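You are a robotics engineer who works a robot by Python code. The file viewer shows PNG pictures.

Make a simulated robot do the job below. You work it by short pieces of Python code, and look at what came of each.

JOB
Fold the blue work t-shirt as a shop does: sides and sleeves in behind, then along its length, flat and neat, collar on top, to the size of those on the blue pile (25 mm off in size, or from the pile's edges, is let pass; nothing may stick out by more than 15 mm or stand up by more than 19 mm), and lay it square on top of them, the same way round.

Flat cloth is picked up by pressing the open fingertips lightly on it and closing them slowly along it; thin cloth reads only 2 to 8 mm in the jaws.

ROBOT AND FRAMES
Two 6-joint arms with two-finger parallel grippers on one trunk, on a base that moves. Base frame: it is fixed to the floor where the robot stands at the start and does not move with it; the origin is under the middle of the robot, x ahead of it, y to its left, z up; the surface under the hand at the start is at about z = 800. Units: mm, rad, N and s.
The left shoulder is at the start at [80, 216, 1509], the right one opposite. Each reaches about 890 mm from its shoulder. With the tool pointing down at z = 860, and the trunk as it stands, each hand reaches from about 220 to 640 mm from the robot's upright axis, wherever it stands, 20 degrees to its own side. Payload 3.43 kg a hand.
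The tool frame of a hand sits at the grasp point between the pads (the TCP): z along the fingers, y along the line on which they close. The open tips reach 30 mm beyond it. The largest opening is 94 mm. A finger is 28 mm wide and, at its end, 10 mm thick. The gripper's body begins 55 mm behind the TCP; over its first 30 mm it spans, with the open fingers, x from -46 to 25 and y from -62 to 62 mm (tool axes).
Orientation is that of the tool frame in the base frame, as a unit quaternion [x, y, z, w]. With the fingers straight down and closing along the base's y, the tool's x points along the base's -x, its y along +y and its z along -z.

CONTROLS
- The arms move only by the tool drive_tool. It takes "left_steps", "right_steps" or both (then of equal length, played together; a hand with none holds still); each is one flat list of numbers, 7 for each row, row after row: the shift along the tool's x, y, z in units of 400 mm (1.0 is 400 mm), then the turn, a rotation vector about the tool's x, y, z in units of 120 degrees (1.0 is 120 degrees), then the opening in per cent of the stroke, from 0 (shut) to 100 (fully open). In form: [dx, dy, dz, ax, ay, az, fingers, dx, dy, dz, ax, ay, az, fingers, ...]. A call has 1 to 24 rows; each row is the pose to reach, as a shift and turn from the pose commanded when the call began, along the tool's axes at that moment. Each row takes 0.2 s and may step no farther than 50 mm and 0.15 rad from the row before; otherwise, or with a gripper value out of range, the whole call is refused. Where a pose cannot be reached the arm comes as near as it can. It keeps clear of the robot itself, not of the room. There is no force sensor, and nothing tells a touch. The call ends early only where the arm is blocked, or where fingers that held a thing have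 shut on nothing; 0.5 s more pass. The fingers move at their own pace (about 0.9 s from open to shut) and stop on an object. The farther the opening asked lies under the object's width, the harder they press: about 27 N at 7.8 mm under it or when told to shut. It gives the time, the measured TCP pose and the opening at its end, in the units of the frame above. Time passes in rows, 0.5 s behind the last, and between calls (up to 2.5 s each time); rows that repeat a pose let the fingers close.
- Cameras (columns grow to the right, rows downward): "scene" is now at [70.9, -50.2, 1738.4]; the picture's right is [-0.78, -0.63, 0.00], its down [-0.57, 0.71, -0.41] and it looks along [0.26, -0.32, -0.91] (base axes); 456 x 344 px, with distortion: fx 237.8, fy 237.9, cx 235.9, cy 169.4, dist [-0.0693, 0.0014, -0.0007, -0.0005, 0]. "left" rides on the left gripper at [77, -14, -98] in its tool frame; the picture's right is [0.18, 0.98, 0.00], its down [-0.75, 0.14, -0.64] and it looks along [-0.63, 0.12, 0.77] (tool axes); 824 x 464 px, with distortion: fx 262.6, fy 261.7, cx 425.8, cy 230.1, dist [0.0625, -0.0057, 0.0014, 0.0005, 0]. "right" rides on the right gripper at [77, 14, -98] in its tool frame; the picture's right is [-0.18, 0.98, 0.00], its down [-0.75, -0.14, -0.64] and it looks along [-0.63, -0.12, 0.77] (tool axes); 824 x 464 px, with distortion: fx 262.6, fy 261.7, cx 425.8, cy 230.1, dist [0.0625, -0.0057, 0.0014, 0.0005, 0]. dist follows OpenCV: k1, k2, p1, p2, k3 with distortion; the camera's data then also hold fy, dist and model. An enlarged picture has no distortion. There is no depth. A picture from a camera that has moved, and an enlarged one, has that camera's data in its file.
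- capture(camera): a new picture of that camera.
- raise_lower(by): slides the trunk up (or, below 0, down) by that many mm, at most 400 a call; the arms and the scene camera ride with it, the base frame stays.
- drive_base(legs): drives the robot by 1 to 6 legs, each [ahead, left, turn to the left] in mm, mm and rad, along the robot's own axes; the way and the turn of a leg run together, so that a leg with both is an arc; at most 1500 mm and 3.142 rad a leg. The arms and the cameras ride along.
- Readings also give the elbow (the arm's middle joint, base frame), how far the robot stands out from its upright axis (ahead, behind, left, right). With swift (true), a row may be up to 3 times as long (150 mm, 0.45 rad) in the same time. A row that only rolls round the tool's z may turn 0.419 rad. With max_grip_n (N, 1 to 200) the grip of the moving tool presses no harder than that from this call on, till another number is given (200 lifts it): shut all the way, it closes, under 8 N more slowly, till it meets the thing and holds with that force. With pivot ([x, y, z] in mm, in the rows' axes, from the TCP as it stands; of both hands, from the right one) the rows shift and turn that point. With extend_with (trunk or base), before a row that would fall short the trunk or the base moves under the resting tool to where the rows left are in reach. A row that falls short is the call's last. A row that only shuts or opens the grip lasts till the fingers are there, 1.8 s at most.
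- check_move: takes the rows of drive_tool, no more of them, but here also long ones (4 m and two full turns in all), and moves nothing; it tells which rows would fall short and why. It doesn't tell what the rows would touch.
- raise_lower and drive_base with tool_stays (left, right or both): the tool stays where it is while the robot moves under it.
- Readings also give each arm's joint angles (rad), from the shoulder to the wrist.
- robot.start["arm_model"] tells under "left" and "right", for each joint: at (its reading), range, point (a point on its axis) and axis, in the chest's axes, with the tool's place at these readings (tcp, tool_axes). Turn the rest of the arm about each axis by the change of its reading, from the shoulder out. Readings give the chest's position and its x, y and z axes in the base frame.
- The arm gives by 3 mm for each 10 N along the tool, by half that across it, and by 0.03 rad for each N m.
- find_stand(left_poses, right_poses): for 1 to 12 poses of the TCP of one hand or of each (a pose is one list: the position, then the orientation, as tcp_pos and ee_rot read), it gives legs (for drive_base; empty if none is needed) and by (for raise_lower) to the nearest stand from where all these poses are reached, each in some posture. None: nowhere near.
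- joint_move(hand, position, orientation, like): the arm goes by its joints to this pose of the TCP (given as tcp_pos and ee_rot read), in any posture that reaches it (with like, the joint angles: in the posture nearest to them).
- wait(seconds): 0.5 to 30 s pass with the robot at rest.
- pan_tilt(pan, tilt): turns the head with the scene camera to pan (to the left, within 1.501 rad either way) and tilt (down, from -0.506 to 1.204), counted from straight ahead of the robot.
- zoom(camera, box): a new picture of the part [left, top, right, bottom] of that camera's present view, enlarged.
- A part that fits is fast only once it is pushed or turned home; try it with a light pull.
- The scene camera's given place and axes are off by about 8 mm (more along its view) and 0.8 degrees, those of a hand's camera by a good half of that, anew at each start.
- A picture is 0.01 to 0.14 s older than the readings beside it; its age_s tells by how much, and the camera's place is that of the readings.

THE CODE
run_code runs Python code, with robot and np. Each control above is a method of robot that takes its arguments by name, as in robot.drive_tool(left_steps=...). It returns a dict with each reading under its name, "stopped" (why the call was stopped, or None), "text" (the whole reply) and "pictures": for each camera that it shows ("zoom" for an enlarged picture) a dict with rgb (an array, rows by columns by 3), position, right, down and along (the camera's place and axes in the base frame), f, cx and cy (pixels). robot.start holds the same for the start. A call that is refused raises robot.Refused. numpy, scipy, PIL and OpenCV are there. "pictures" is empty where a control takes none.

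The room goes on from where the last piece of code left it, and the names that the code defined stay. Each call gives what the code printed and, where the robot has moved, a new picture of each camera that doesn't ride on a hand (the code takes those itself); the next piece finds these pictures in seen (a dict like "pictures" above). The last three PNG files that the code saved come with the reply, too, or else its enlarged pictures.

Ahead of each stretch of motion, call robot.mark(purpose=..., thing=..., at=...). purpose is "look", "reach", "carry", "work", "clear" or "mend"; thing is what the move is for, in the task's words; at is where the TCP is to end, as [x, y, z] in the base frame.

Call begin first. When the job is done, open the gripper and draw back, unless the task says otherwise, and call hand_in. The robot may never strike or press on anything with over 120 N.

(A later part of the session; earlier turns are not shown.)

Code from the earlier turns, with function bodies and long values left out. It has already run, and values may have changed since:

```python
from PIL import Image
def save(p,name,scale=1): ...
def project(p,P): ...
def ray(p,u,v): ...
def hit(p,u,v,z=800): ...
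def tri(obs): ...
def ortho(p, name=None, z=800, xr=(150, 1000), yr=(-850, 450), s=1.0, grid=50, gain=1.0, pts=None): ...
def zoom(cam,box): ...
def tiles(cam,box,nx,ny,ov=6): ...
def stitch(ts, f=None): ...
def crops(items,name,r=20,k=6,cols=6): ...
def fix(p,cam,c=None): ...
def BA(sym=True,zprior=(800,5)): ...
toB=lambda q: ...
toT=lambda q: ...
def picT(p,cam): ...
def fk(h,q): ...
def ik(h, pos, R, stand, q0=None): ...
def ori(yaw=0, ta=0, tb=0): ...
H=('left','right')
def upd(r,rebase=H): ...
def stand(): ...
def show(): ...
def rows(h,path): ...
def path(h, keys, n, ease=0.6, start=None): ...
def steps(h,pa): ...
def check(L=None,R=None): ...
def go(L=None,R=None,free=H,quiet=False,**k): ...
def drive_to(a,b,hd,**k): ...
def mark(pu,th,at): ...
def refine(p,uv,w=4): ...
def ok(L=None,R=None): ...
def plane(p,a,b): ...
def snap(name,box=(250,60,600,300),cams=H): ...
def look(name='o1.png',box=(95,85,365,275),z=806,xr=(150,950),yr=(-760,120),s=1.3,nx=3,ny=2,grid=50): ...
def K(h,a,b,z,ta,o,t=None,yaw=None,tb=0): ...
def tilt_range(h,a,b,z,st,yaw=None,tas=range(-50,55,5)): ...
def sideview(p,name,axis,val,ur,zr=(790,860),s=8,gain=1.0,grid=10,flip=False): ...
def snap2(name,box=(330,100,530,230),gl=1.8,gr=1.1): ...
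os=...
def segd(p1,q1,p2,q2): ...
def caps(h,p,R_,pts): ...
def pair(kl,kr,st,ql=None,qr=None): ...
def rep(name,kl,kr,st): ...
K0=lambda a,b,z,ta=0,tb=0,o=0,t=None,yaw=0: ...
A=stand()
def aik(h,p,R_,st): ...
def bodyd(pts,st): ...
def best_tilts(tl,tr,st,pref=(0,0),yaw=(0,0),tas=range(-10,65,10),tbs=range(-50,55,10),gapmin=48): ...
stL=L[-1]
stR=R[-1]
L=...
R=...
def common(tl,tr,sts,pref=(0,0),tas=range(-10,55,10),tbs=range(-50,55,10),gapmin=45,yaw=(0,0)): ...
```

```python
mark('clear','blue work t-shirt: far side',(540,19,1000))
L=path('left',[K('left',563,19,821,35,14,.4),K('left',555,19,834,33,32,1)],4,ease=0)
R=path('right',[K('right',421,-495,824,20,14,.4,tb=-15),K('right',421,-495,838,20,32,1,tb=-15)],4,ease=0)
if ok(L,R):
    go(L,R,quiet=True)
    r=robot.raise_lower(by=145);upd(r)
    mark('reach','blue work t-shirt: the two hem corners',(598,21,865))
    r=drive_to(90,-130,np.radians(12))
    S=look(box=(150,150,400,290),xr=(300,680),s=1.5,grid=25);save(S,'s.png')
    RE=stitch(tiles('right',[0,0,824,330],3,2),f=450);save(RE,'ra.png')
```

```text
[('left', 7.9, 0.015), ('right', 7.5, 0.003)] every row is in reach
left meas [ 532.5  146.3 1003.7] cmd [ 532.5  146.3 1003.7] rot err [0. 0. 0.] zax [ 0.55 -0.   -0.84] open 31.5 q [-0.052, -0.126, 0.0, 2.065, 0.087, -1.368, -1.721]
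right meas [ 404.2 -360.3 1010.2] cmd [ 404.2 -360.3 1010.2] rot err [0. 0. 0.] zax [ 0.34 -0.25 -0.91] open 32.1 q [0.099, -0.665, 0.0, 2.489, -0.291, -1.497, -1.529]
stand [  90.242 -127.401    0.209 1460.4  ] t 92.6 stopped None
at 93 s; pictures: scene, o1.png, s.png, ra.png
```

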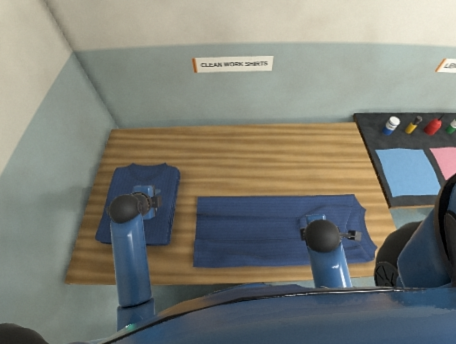

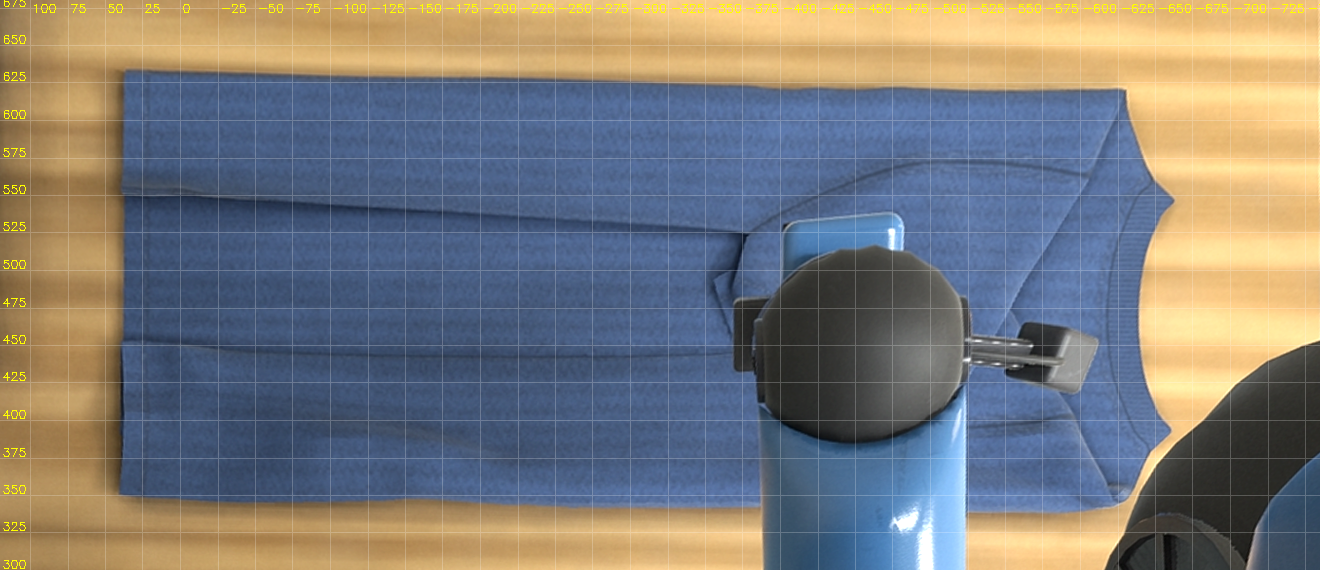

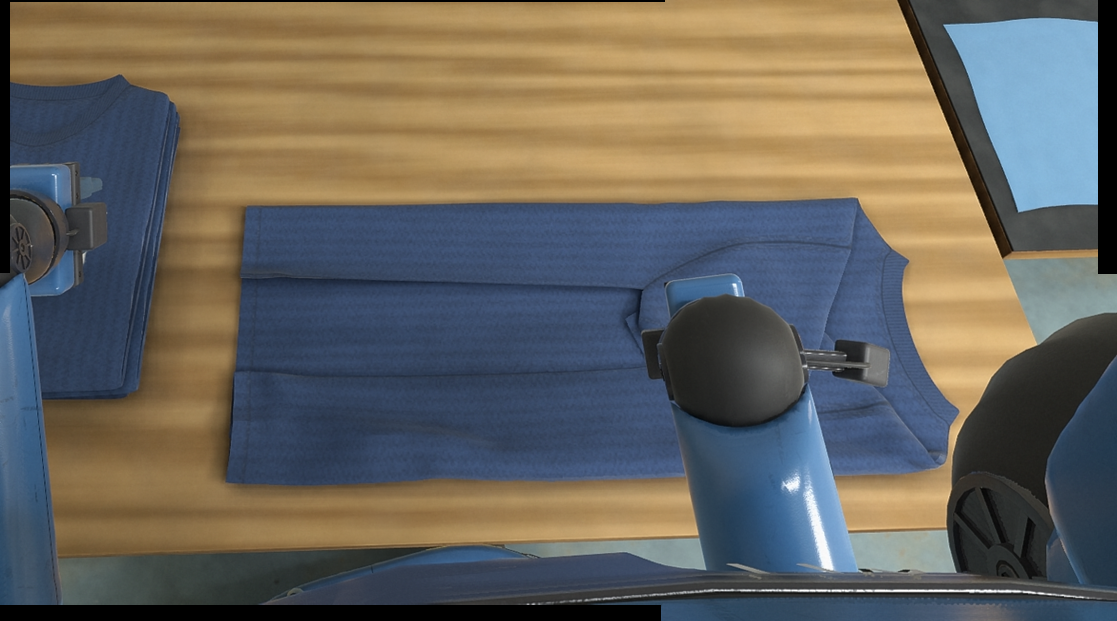

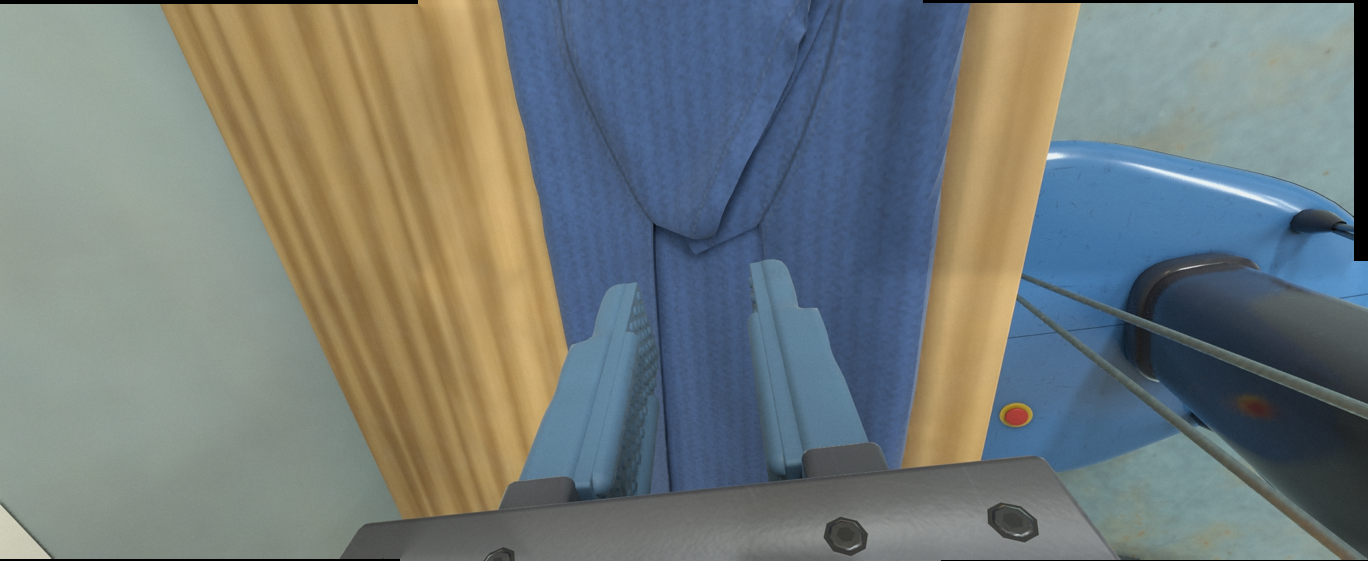

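```python
L=path('left',[K('left',440,70,905,12,38,.55,yaw=-38),K0(386,23,830,0,0,42,1)],18,ease=.35)
R=path('right',[K('right',530,-150,915,12,38,.55,yaw=38,tb=-4),K0(598,22,830,0,0,42,1)],18,ease=.35)
if ok(L,R):
    go(L,R)
    zs=[zoom(c,(220,20,640,300)) for c in H]
    ims=[]
    for z,h,a in zip(zs,H,(386,598)):
        ortho(picT(z,h),'t.png',z=807,xr=(a-55,a+75),yr=(-40,80),s=5,grid=10,gain=1.4,pts=[(a,1.5),(a,43.5)]);ims.append(np.array(Image.open('t.png')))
    os.remove('t.png');Image.fromarray(np.hstack(ims)).save('h.png')
```

```text
[('left', 17.9, 0.132), ('right', 33.8, 0.134)] every row is in reach
left meas [386.   22.1 859.3] cmd [386.  23. 860.] rot err [ 0.004 -0.002  0.   ] zax [ 0.  0. -1.] open 40.5 q [-0.494, -0.225, 0.0, 1.805, -0.003, -1.58, 0.284]
right meas [598.5  20.8 860. ] cmd [598.  22. 860.] rot err [-0.     0.002  0.   ] zax [-0. -0. -1.] open 41.2 q [-0.52, 0.524, 0.0, 0.846, 0.002, -1.372, 0.73]
stand [  90.491 -128.981    0.209 1460.4  ] t 96.6 stopped None
at 97 s; pictures: scene, h.png
```

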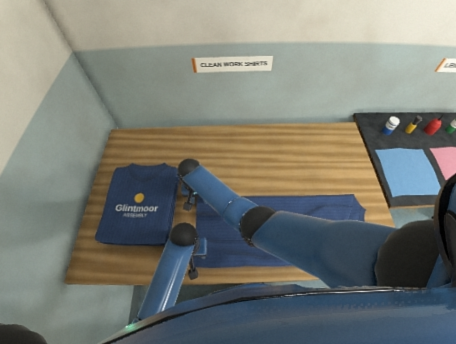

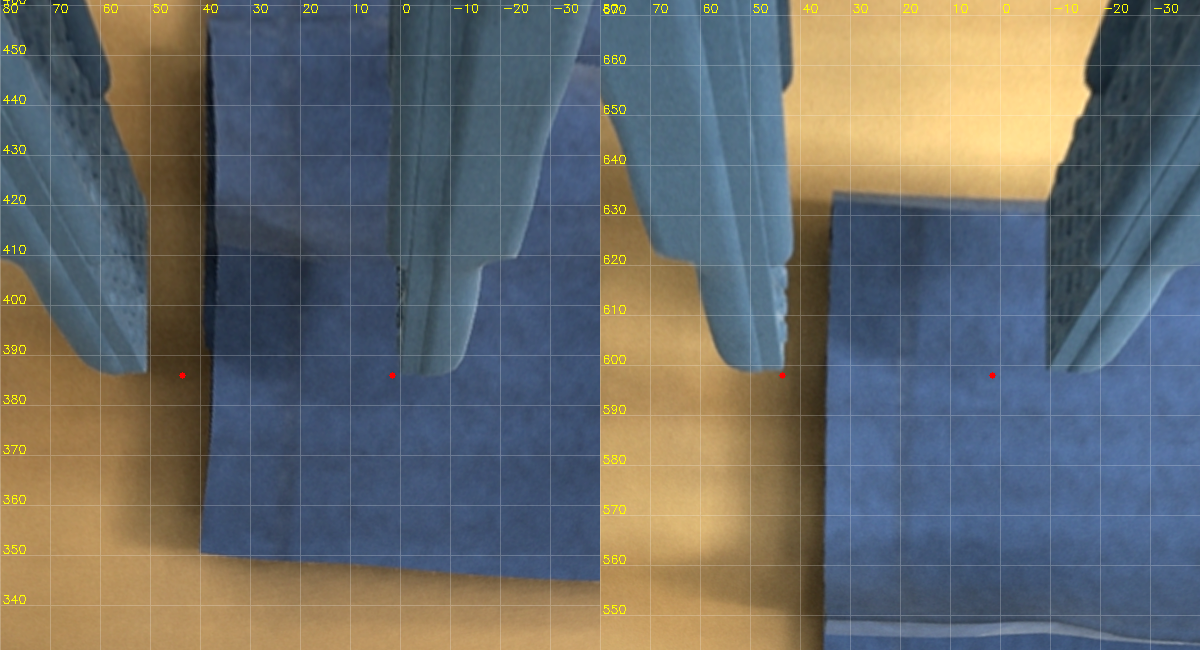

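```python
L=path('left',[K0(386,21,801.3,0,-2,42)],5,ease=.9)
R=path('right',[K0(598,19,801.3,0,-2,42)],5,ease=.9)
if ok(L,R):
    go(L,R,free=());zs=snap2('h.png',gl=1.5,gr=1.4)
```

```text
[('left', 10.3, 0.014), ('right', 10.6, 0.013)] every row is in reach
left meas [386.2  21.7 834.2] cmd [386.   22.  831.3] rot err [-0.001 -0.001 -0.002] zax [ 0.   -0.04 -1.  ] open 40.3 q [-0.464, -0.218, 0.0, 1.716, 0.035, -1.489, 0.251]
right meas [598.1  19.8 833.6] cmd [598.   20.  831.3] rot err [ 0.001 -0.005  0.   ] zax [ 0.   -0.03 -1.  ] open 41.2 q [-0.529, 0.6, 0.0, 0.618, -0.03, -1.237, 0.749]
stand [  88.972 -129.626    0.209 1460.6  ] t 97.9 stopped None
at 99 s; pictures: scene, h.png
```

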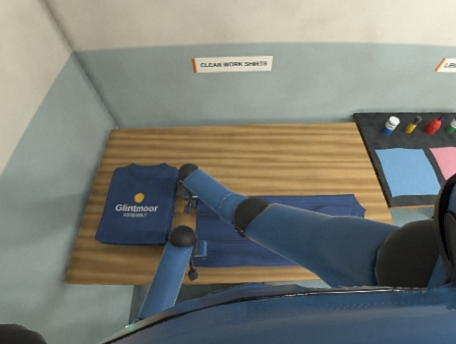

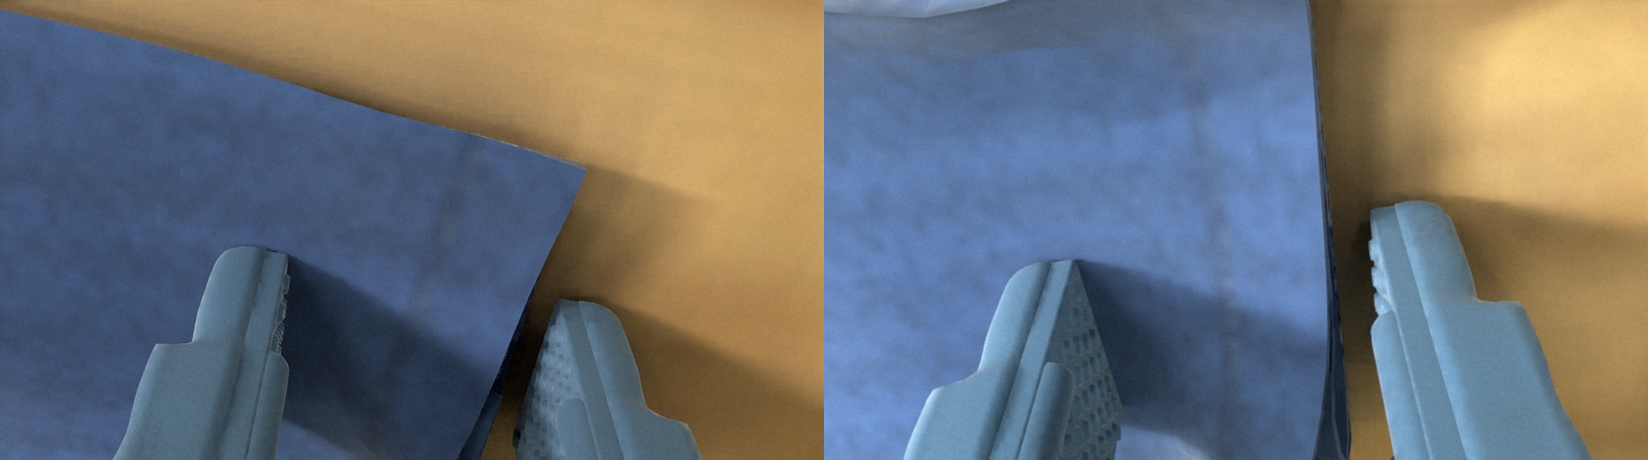

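```python
mark('work','blue work t-shirt: pinch the hem corners',(598,3,831))
ops=[35,29,23,17,11,0,0];sh=[0,3,6,9,12,15,17]
L=[K0(386,21-d,801.8,0,-2,o) for d,o in zip(sh,ops)];R=[K0(598,19-d,801.5,0,-2,o) for d,o in zip(sh,ops)]
if ok(L,R):
    go(L,R,free=());zs=snap2('h.png',box=(300,60,560,230),gl=1.5,gr=1.4)
```

```text
[('left', 3.0, 0.0), ('right', 3.0, 0.0)] every row is in reach
left meas [386.2   6.  834.9] cmd [386.    5.  831.8] rot err [-0.003 -0.003 -0.002] zax [ 0.   -0.04 -1.  ] open 4.6 q [-0.52, -0.208, 0.0, 1.71, 0.035, -1.489, 0.309]
right meas [598.4   4.2 834.4] cmd [598.    3.  831.5] rot err [ 0.003 -0.004  0.   ] zax [ 0.   -0.03 -1.  ] open 3.6 q [-0.506, 0.538, 0.0, 0.735, -0.028, -1.288, 0.723]
stand [  88.993 -129.116    0.209 1460.4  ] t 101.0 stopped None
at 101 s; pictures: scene, h.png
```

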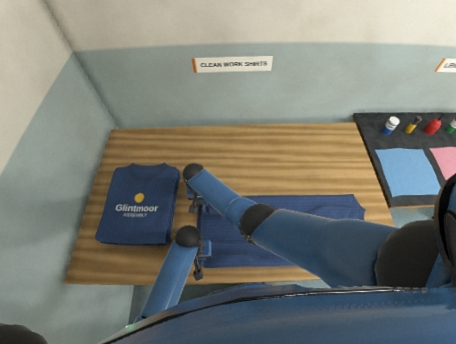

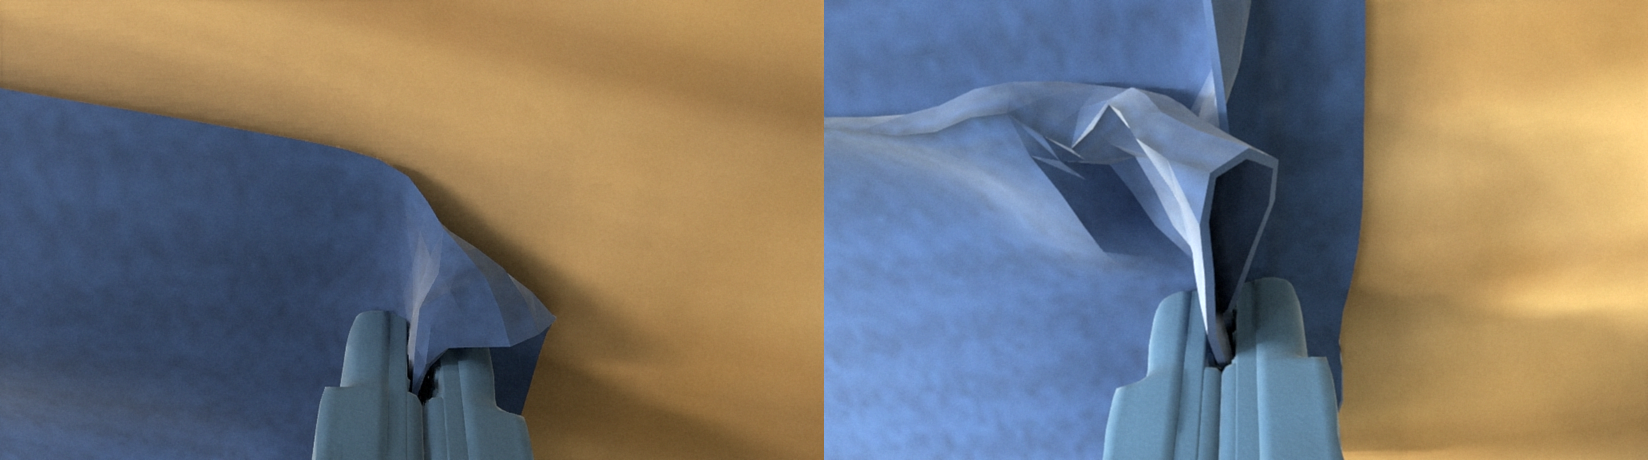

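```python
show()
zs=snap2('h.png',box=(150,0,700,320),gl=1.5,gr=1.4)
Z=stitch(tiles('scene',(165,175,235,290),1,2));Z['rgb']=np.clip(Z['rgb']*1.4,0,255).astype(np.uint8);save(Z,'s.png',1.3)
```

```text
left meas [386.2   6.  834.9] cmd [386.    5.  831.8] rot err [-0.003 -0.003 -0.002] zax [ 0.   -0.04 -1.  ] open 4.6 q [-0.52, -0.208, 0.0, 1.71, 0.035, -1.489, 0.309]
right meas [598.4   4.2 834.4] cmd [598.    3.  831.5] rot err [ 0.003 -0.004  0.   ] zax [ 0.   -0.03 -1.  ] open 3.6 q [-0.506, 0.538, 0.0, 0.735, -0.028, -1.288, 0.723]
stand [  88.993 -129.116    0.209 1460.4  ] t 101.0 stopped None
at 101 s; pictures: h.png, s.png
```

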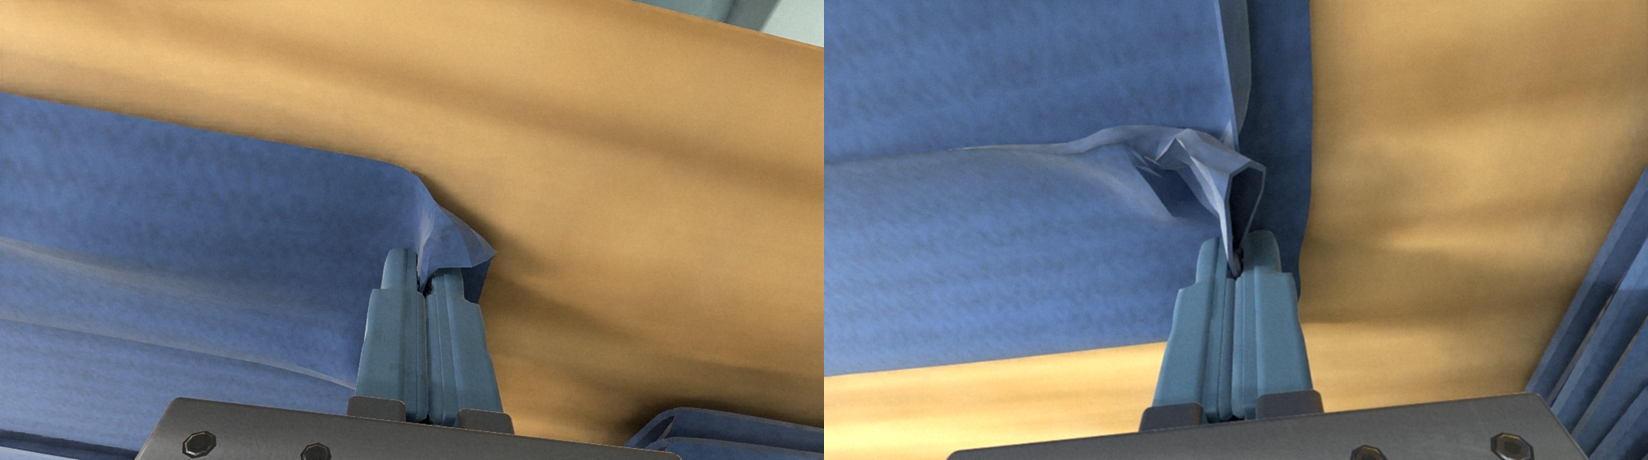

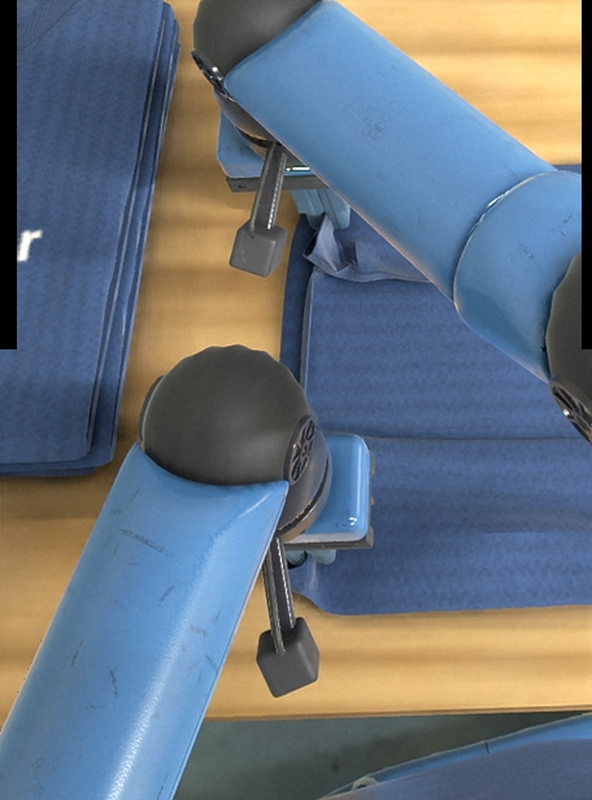

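```python
mark('work','blue work t-shirt: fold it along its length, hem to collar',(590,-160,985))
L=path('left',[K0(386,-4,818,0,-2,0,.12),K0(386,-146,957,10,-10,0,1)],12,ease=.6)
R=path('right',[K0(598,-6,818,0,-1,0,.12),K0(598,-148,957,18,28,0,1)],12,ease=.6)
if ok(L,R):
    go(L,R)
    Z=stitch(tiles('scene',(165,150,385,290),3,2));Z['rgb']=np.clip(Z['rgb']*1.3,0,255).astype(np.uint8);save(Z,'s.png')
    zs=snap2('h.png',box=(0,0,824,464),gl=1.3,gr=1.3)
```

```text
[('left', 28.9, 0.033), ('right', 30.5, 0.088)] every row is in reach
left meas [ 381.1 -140.9  987.2] cmd [ 380.8 -140.9  986.1] rot err [-0.001 -0.001 -0.   ] zax [ 0.17 -0.17 -0.97] open 4.6 q [-0.953, -0.117, 0.0, 2.089, 0.009, -1.724, 0.761]
right meas [ 587.7 -161.6  982.3] cmd [ 588.7 -161.4  982.2] rot err [ 0.002 -0.004 -0.002] zax [ 0.31  0.45 -0.84] open 3.4 q [-0.014, -0.091, 0.0, 1.962, 0.379, -1.431, 0.333]
stand [  90.324 -129.21     0.209 1460.4  ] t 104.5 stopped None
at 105 s; pictures: scene, s.png, h.png
```

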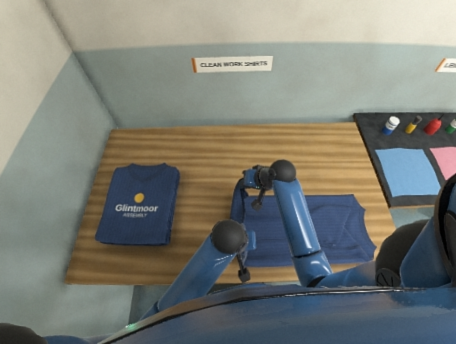

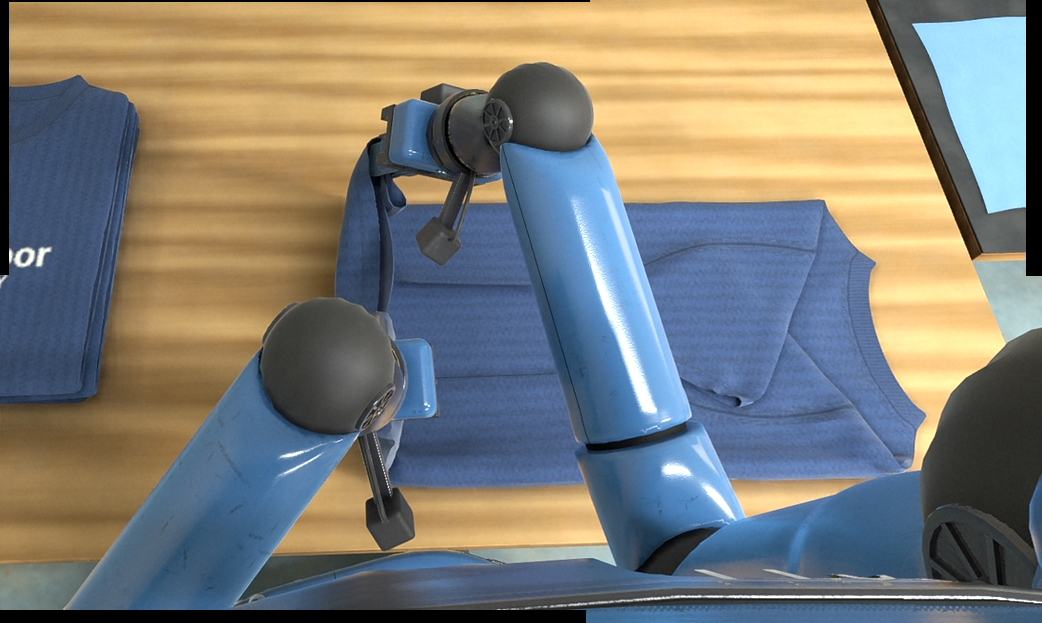

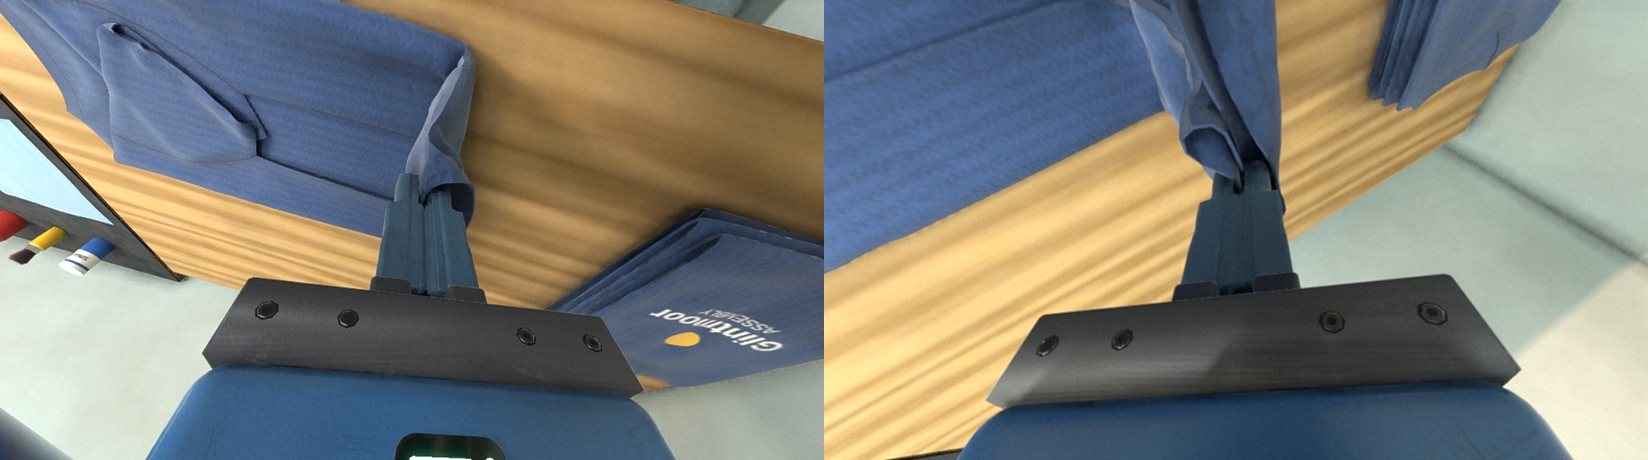

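```python
r=drive_to(-8,-488,np.radians(10),tool_stays='both');print(r['text'][:400])
Z=stitch(tiles('scene',(100,130,350,280),3,2));Z['rgb']=np.clip(Z['rgb']*1.3,0,255).astype(np.uint8);save(Z,'s.png')
ortho(picT(Z,'scene'),'o1.png',z=808,xr=(300,680),yr=(-720,0),s=1.7,grid=25)
```

```text
left meas [ 378.4 -137.2  986.9] cmd [ 378.4 -137.2  986.9] rot err [0. 0. 0.] zax [ 0.17 -0.17 -0.97] open 4.6 q [0.291, 0.014, 0.0, 1.948, 0.246, -1.876, -0.367]
right meas [ 585.6 -157.5  982. ] cmd [ 585.6 -157.5  982. ] rot err [0. 0. 0.] zax [ 0.31  0.45 -0.84] open 3.4 q [-0.632, 0.843, 0.0, 0.548, 0.117, -0.826, 0.833]
stand [  -9.84  -485.962    0.177 1460.4  ] t 112.9 stopped None
time_s: 112.9
left_tcp_pos: [352.4, -194.5, 986.9]
left_ee_rot: [0.07, 0.99, -0.095, 0.078]
left_opening: 4.6
left_joint angles: [0.291, 0.014, 0.0, 1.948, 0.246, -1.876, -0.367]
left_elbow: [30.0, -248.0, 1099.0]
right_tcp_pos: [553.9, -246.8, 982.0]
right_ee_rot: [0.112, 0.952, 0.227, 0.171]
right_opening: 3.4
right_joint angles: [-0.632, 0.843, 0.0, 0.548, 0.117, -0.826, 0.833]
right_elbow: [23
at 113 s; pictures: scene, s.png, o1.png
```

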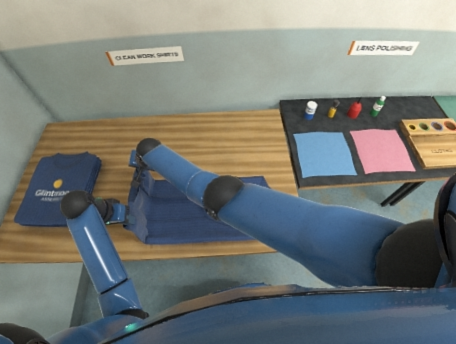

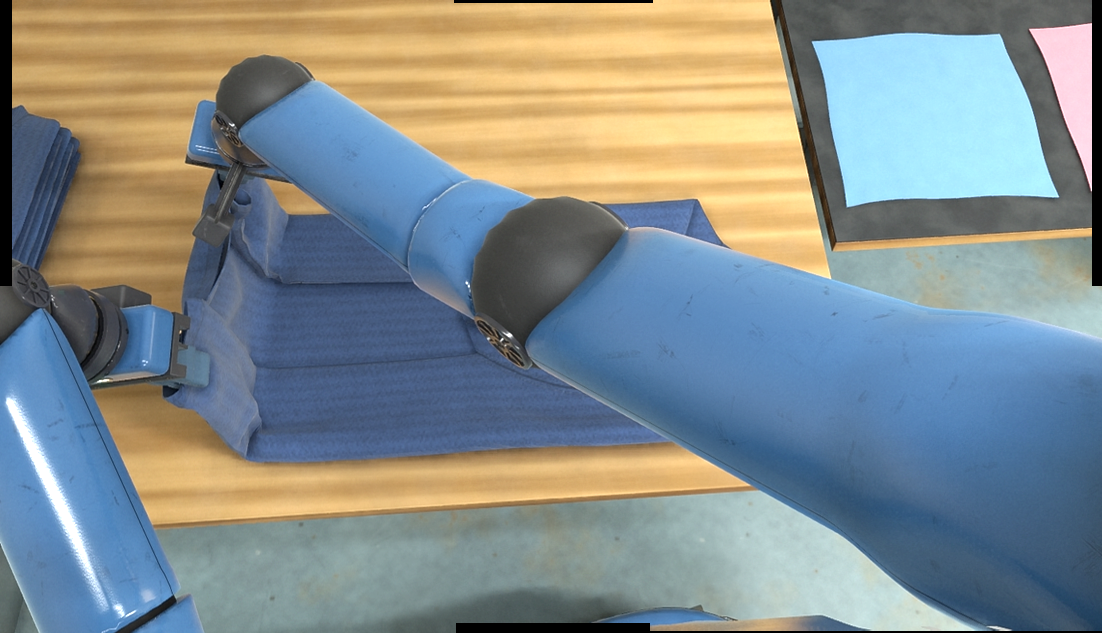

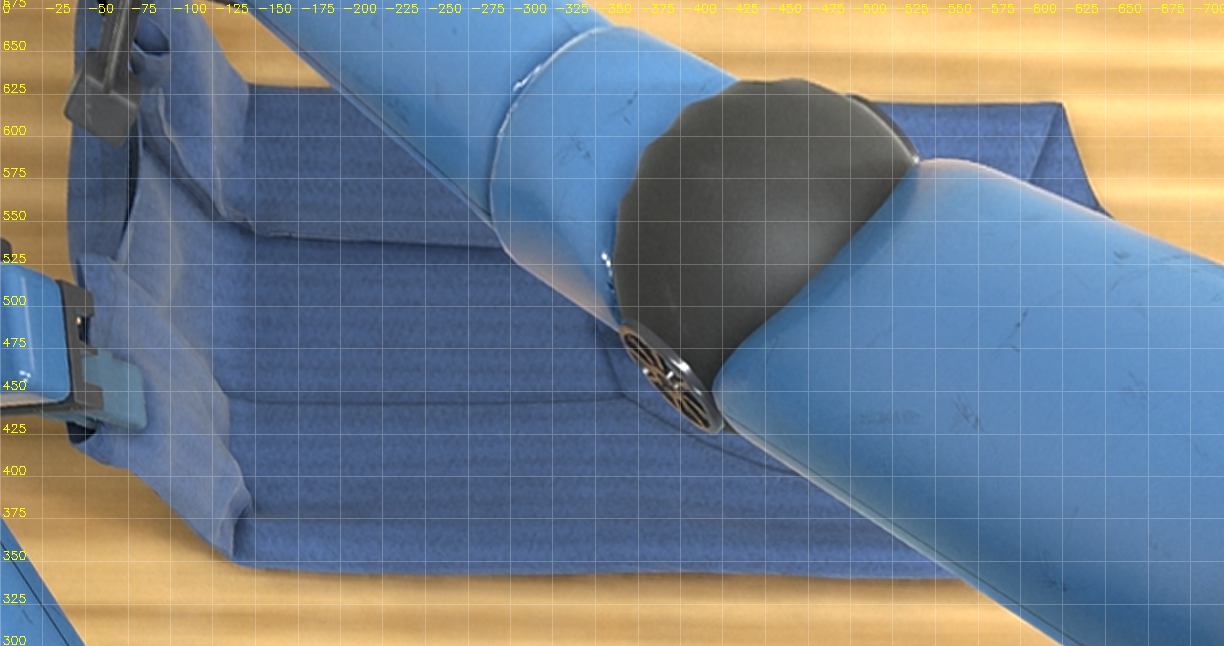

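```python
done=False
for (lt,lm,le),(rt,rm,re2) in [(((30,0),(5,-10),(0,0)),((5,10),(0,12),(0,32))),(((32,-10),(10,-10),(8,-8)),((5,10),(0,15),(0,35))),(((35,-20),(12,-15),(10,-15)),((8,10),(0,20),(0,40)))]:
    L=path('left',[K0(381,-293,1113,*lt,0,.33),K0(379,-452,972,*lm,0,.67),K0(377,-598,834,*le,0,1)],24,ease=.3)
    R=path('right',[K0(593,-295,1113,*rt,0,.33),K0(591,-454,972,*rm,0,.67),K0(589,-600,834,*re2,0,1)],24,ease=.3)
    # keep b moving evenly through the top
    if ok(L,R): go(L,R);done=True;break
if done:
    Z=stitch(tiles('scene',(130,140,330,280),3,2));Z['rgb']=np.clip(Z['rgb']*1.3,0,255).astype(np.uint8);save(Z,'s.png')
    ortho(picT(Z,'scene'),'o1.png',z=815,xr=(300,680),yr=(-720,-240),s=2,grid=20)
    zs=snap2('h.png',box=(0,0,824,464),gl=1.3,gr=1.3)
```

```text
[('left', 37.5, 0.075), ('right', 38.9, 0.055)] every row is in reach
left meas [ 377.5 -597.6  863.6] cmd [ 377. -598.  864.] rot err [-0.002 -0.004  0.002] zax [ 0. -0. -1.] open 4.6 q [-0.951, 0.389, 0.0, 1.075, -0.002, -1.459, 0.777]
right meas [ 588.6 -615.9  859.6] cmd [ 589.  -615.9  859.4] rot err [-0.004 -0.004  0.003] zax [ 0.    0.53 -0.85] open 3.4 q [0.26, 0.426, 0.0, 0.904, 0.56, -1.408, -0.202]
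stand [  -9.866 -485.156    0.177 1460.4  ] t 118.6 stopped None
at 119 s; pictures: scene, s.png, o1.png, h.png
```

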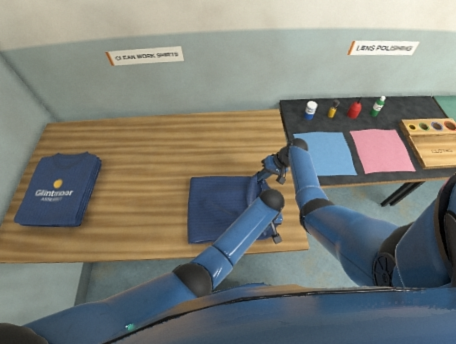

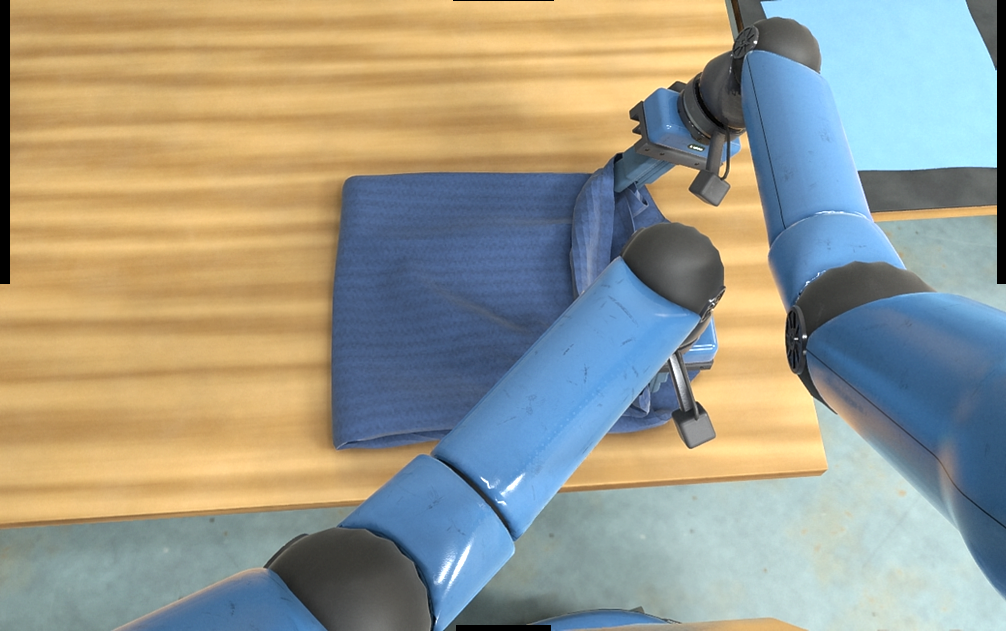

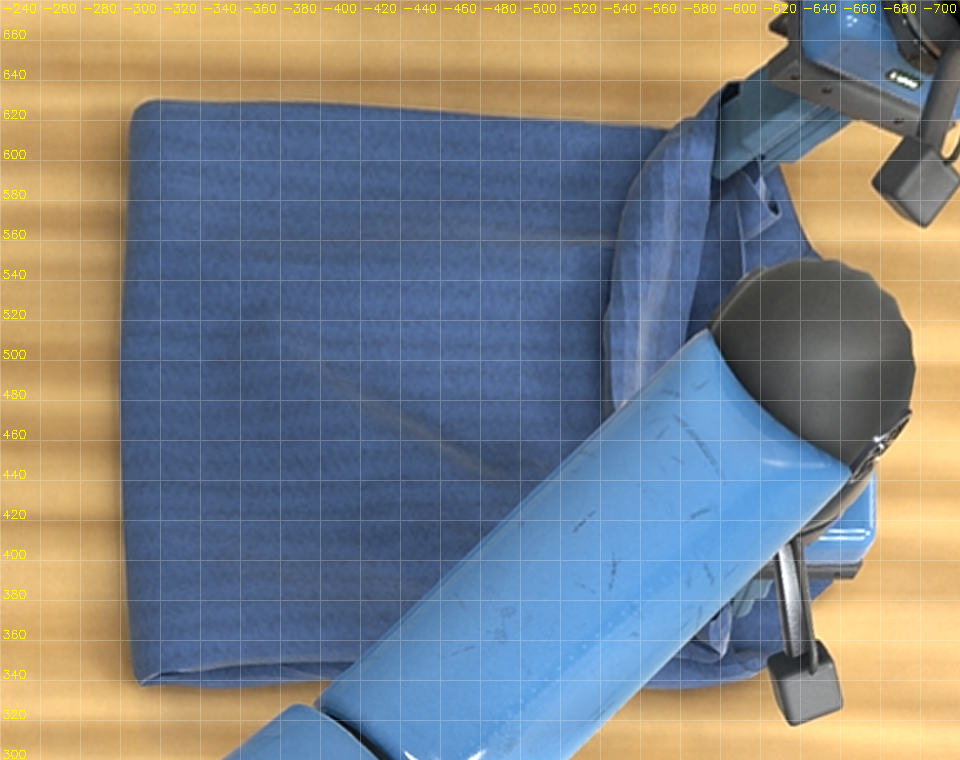

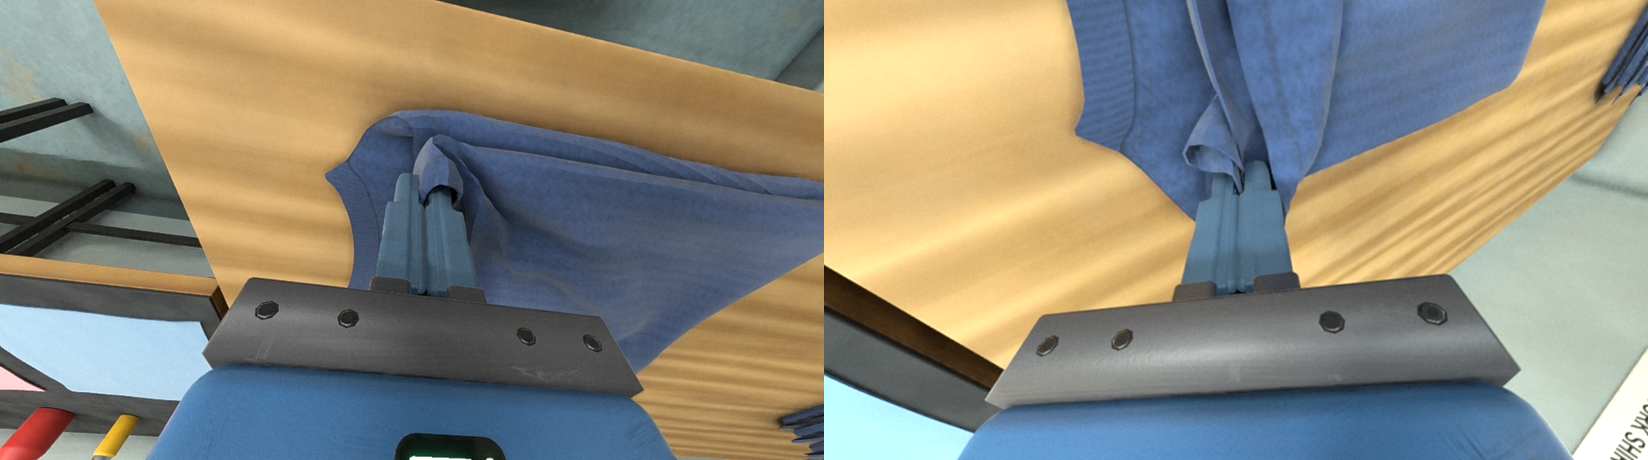

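```python
done=False
for le,re2 in (((0,0),(0,35)),((0,-8),(0,38))):
    L=path('left',[K0(372,-612,826,*le,0)],4,ease=.6)
    R=path('right',[K0(589,-615,826,*re2,0)],4,ease=.6)
    if ok(L,R): go(L,R);done=True;break
if done:
    Z=stitch(tiles('scene',(175,150,305,260),2,2));Z['rgb']=np.clip(Z['rgb']*1.3,0,255).astype(np.uint8)
    ortho(picT(Z,'scene'),'o1.png',z=815,xr=(300,680),yr=(-720,-240),s=2,grid=20)
    zs=snap2('h.png',box=(220,0,640,280),gl=1.3,gr=1.3)
```

```text
[('left', 5.9, 0.002), ('right', 6.5, 0.019)] every row is in reach
left meas [ 372.5 -611.8  856. ] cmd [ 372. -612.  856.] rot err [-0.     0.004  0.002] zax [-0. -0. -1.] open 4.6 q [-0.977, 0.424, 0.0, 0.997, 0.003, -1.422, 0.803]
right meas [ 589.6 -631.9  850.7] cmd [ 589.  -632.2  850.6] rot err [ 0.003  0.001 -0.007] zax [ 0.    0.58 -0.82] open 3.4 q [0.312, 0.468, 0.0, 0.782, 0.62, -1.384, -0.291]
stand [  -9.362 -485.785    0.177 1460.4  ] t 120.4 stopped None
at 122 s; pictures: scene, o1.png, h.png
```

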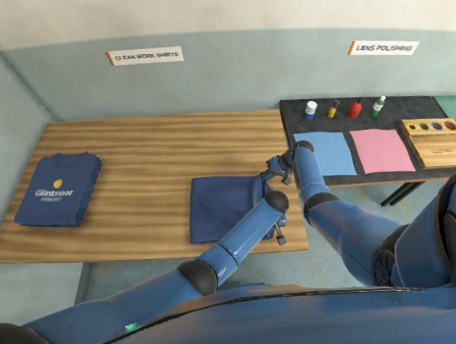

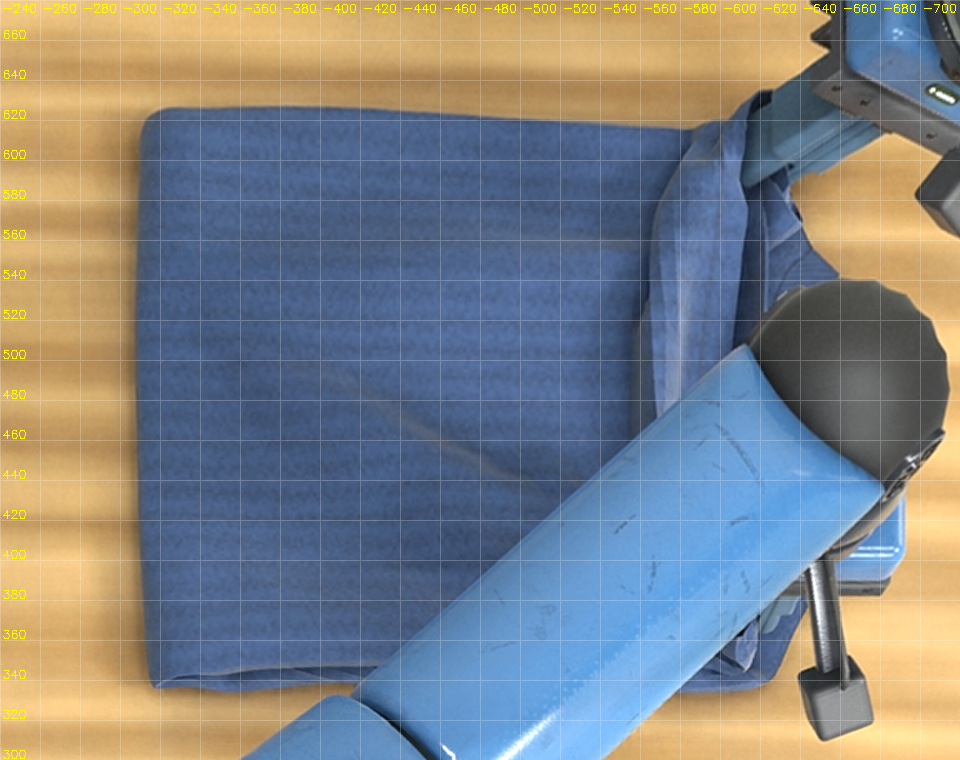

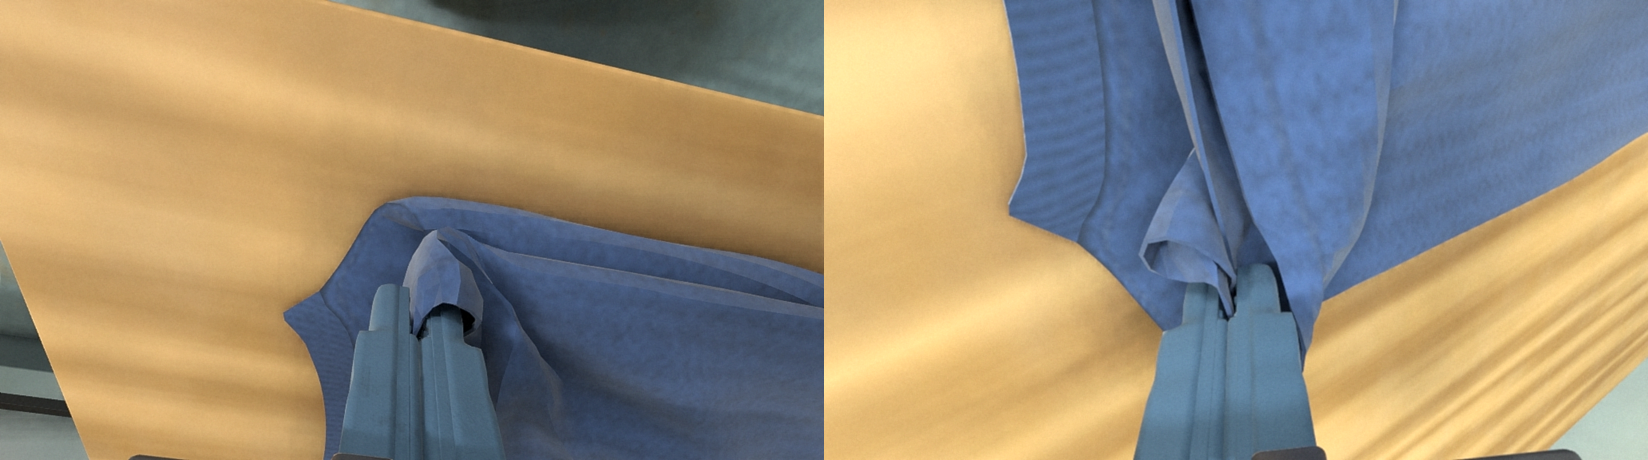

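```python
mark('clear','blue work t-shirt: hem',(589,-660,930))
L=path('left',[K0(372,-615,828,0,0,14,.15),K0(372,-623,838,0,0,24,.38),K0(372,-634,868,0,0,28,.72),K0(376,-630,905,0,0,40,1)],10,ease=.3)
R=path('right',[K0(589,-619,830,0,35,14,.15),K0(589,-630,843,0,35,24,.38),K0(589,-648,872,0,32,28,.72),K0(589,-645,905,0,26,40,1)],10,ease=.3)
if ok(L,R):
    go(L,R)
    Z=stitch(tiles('scene',(175,150,305,260),2,2));Z['rgb']=np.clip(Z['rgb']*1.3,0,255).astype(np.uint8)
    ortho(picT(Z,'scene'),'o1.png',z=815,xr=(300,680),yr=(-720,-240),s=2,grid=20)
    LE=stitch(tiles('left',[100,0,824,300],3,2),f=500);RE=stitch(tiles('right',[100,0,824,300],3,2),f=500)
    save(LE,'la.png');save(RE,'ra.png')
```

```text
[('left', 12.8, 0.002), ('right', 13.7, 0.037)] left hand would fall short: row 5, 6, 7, 8, 9, 10 (row 5: the arm would meet the robot's body; short by 13.0 mm and 0.0 rad; no clear posture reaches the last pose from here; it does with the base -71.0 mm ahead and -71.0 to the left; it does with the tool turned by [-0.262, 0.035, 0.0] rad about the base axes; with extend_with the robot looks for a place from which the rows are in reach)
at 122 s; pictures: scene
```

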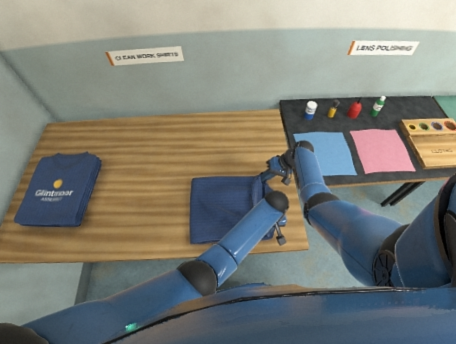

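```python
done=False
for t1,t2,t3 in ((-6,-15,-20),(-9,-20,-26)):
    L=path('left',[K0(372,-615,828,0,-2,14,.15),K0(372,-623,838,0,t1,24,.38),K0(372,-632,868,0,t2,28,.72),K0(376,-625,905,0,t3,40,1)],10,ease=.3)
    R=path('right',[K0(589,-619,830,0,35,14,.15),K0(589,-630,843,0,35,24,.38),K0(589,-648,872,0,32,28,.72),K0(589,-645,905,0,26,40,1)],10,ease=.3)
    if ok(L,R): go(L,R);done=True;break
if done:
    Z=stitch(tiles('scene',(175,150,305,260),2,2));Z['rgb']=np.clip(Z['rgb']*1.3,0,255).astype(np.uint8)
    ortho(picT(Z,'scene'),'o1.png',z=815,xr=(300,680),yr=(-720,-240),s=2,grid=20)
    LE=stitch(tiles('left',[100,0,824,300],3,2),f=500);RE=stitch(tiles('right',[100,0,824,300],3,2),f=500)
    save(LE,'la.png');save(RE,'ra.png')
```

```text
[('left', 12.2, 0.059), ('right', 13.7, 0.037)] every row is in reach
left meas [ 376.3 -614.9  932.9] cmd [ 376.  -614.7  933.2] rot err [ 0.004  0.002 -0.005] zax [-0.   -0.34 -0.94] open 39.7 q [-0.867, 0.262, 0.0, 1.445, 0.269, -1.487, 0.693]
right meas [ 588.6 -658.3  931.6] cmd [ 589.  -658.2  932. ] rot err [-0.003  0.004  0.003] zax [-0.01  0.44 -0.9 ] open 40.5 q [0.309, 0.377, 0.0, 1.246, 0.449, -1.677, -0.096]
stand [  -9.689 -485.634    0.177 1460.4  ] t 124.2 stopped None
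at 124 s; pictures: scene, o1.png, la.png, ra.png
```

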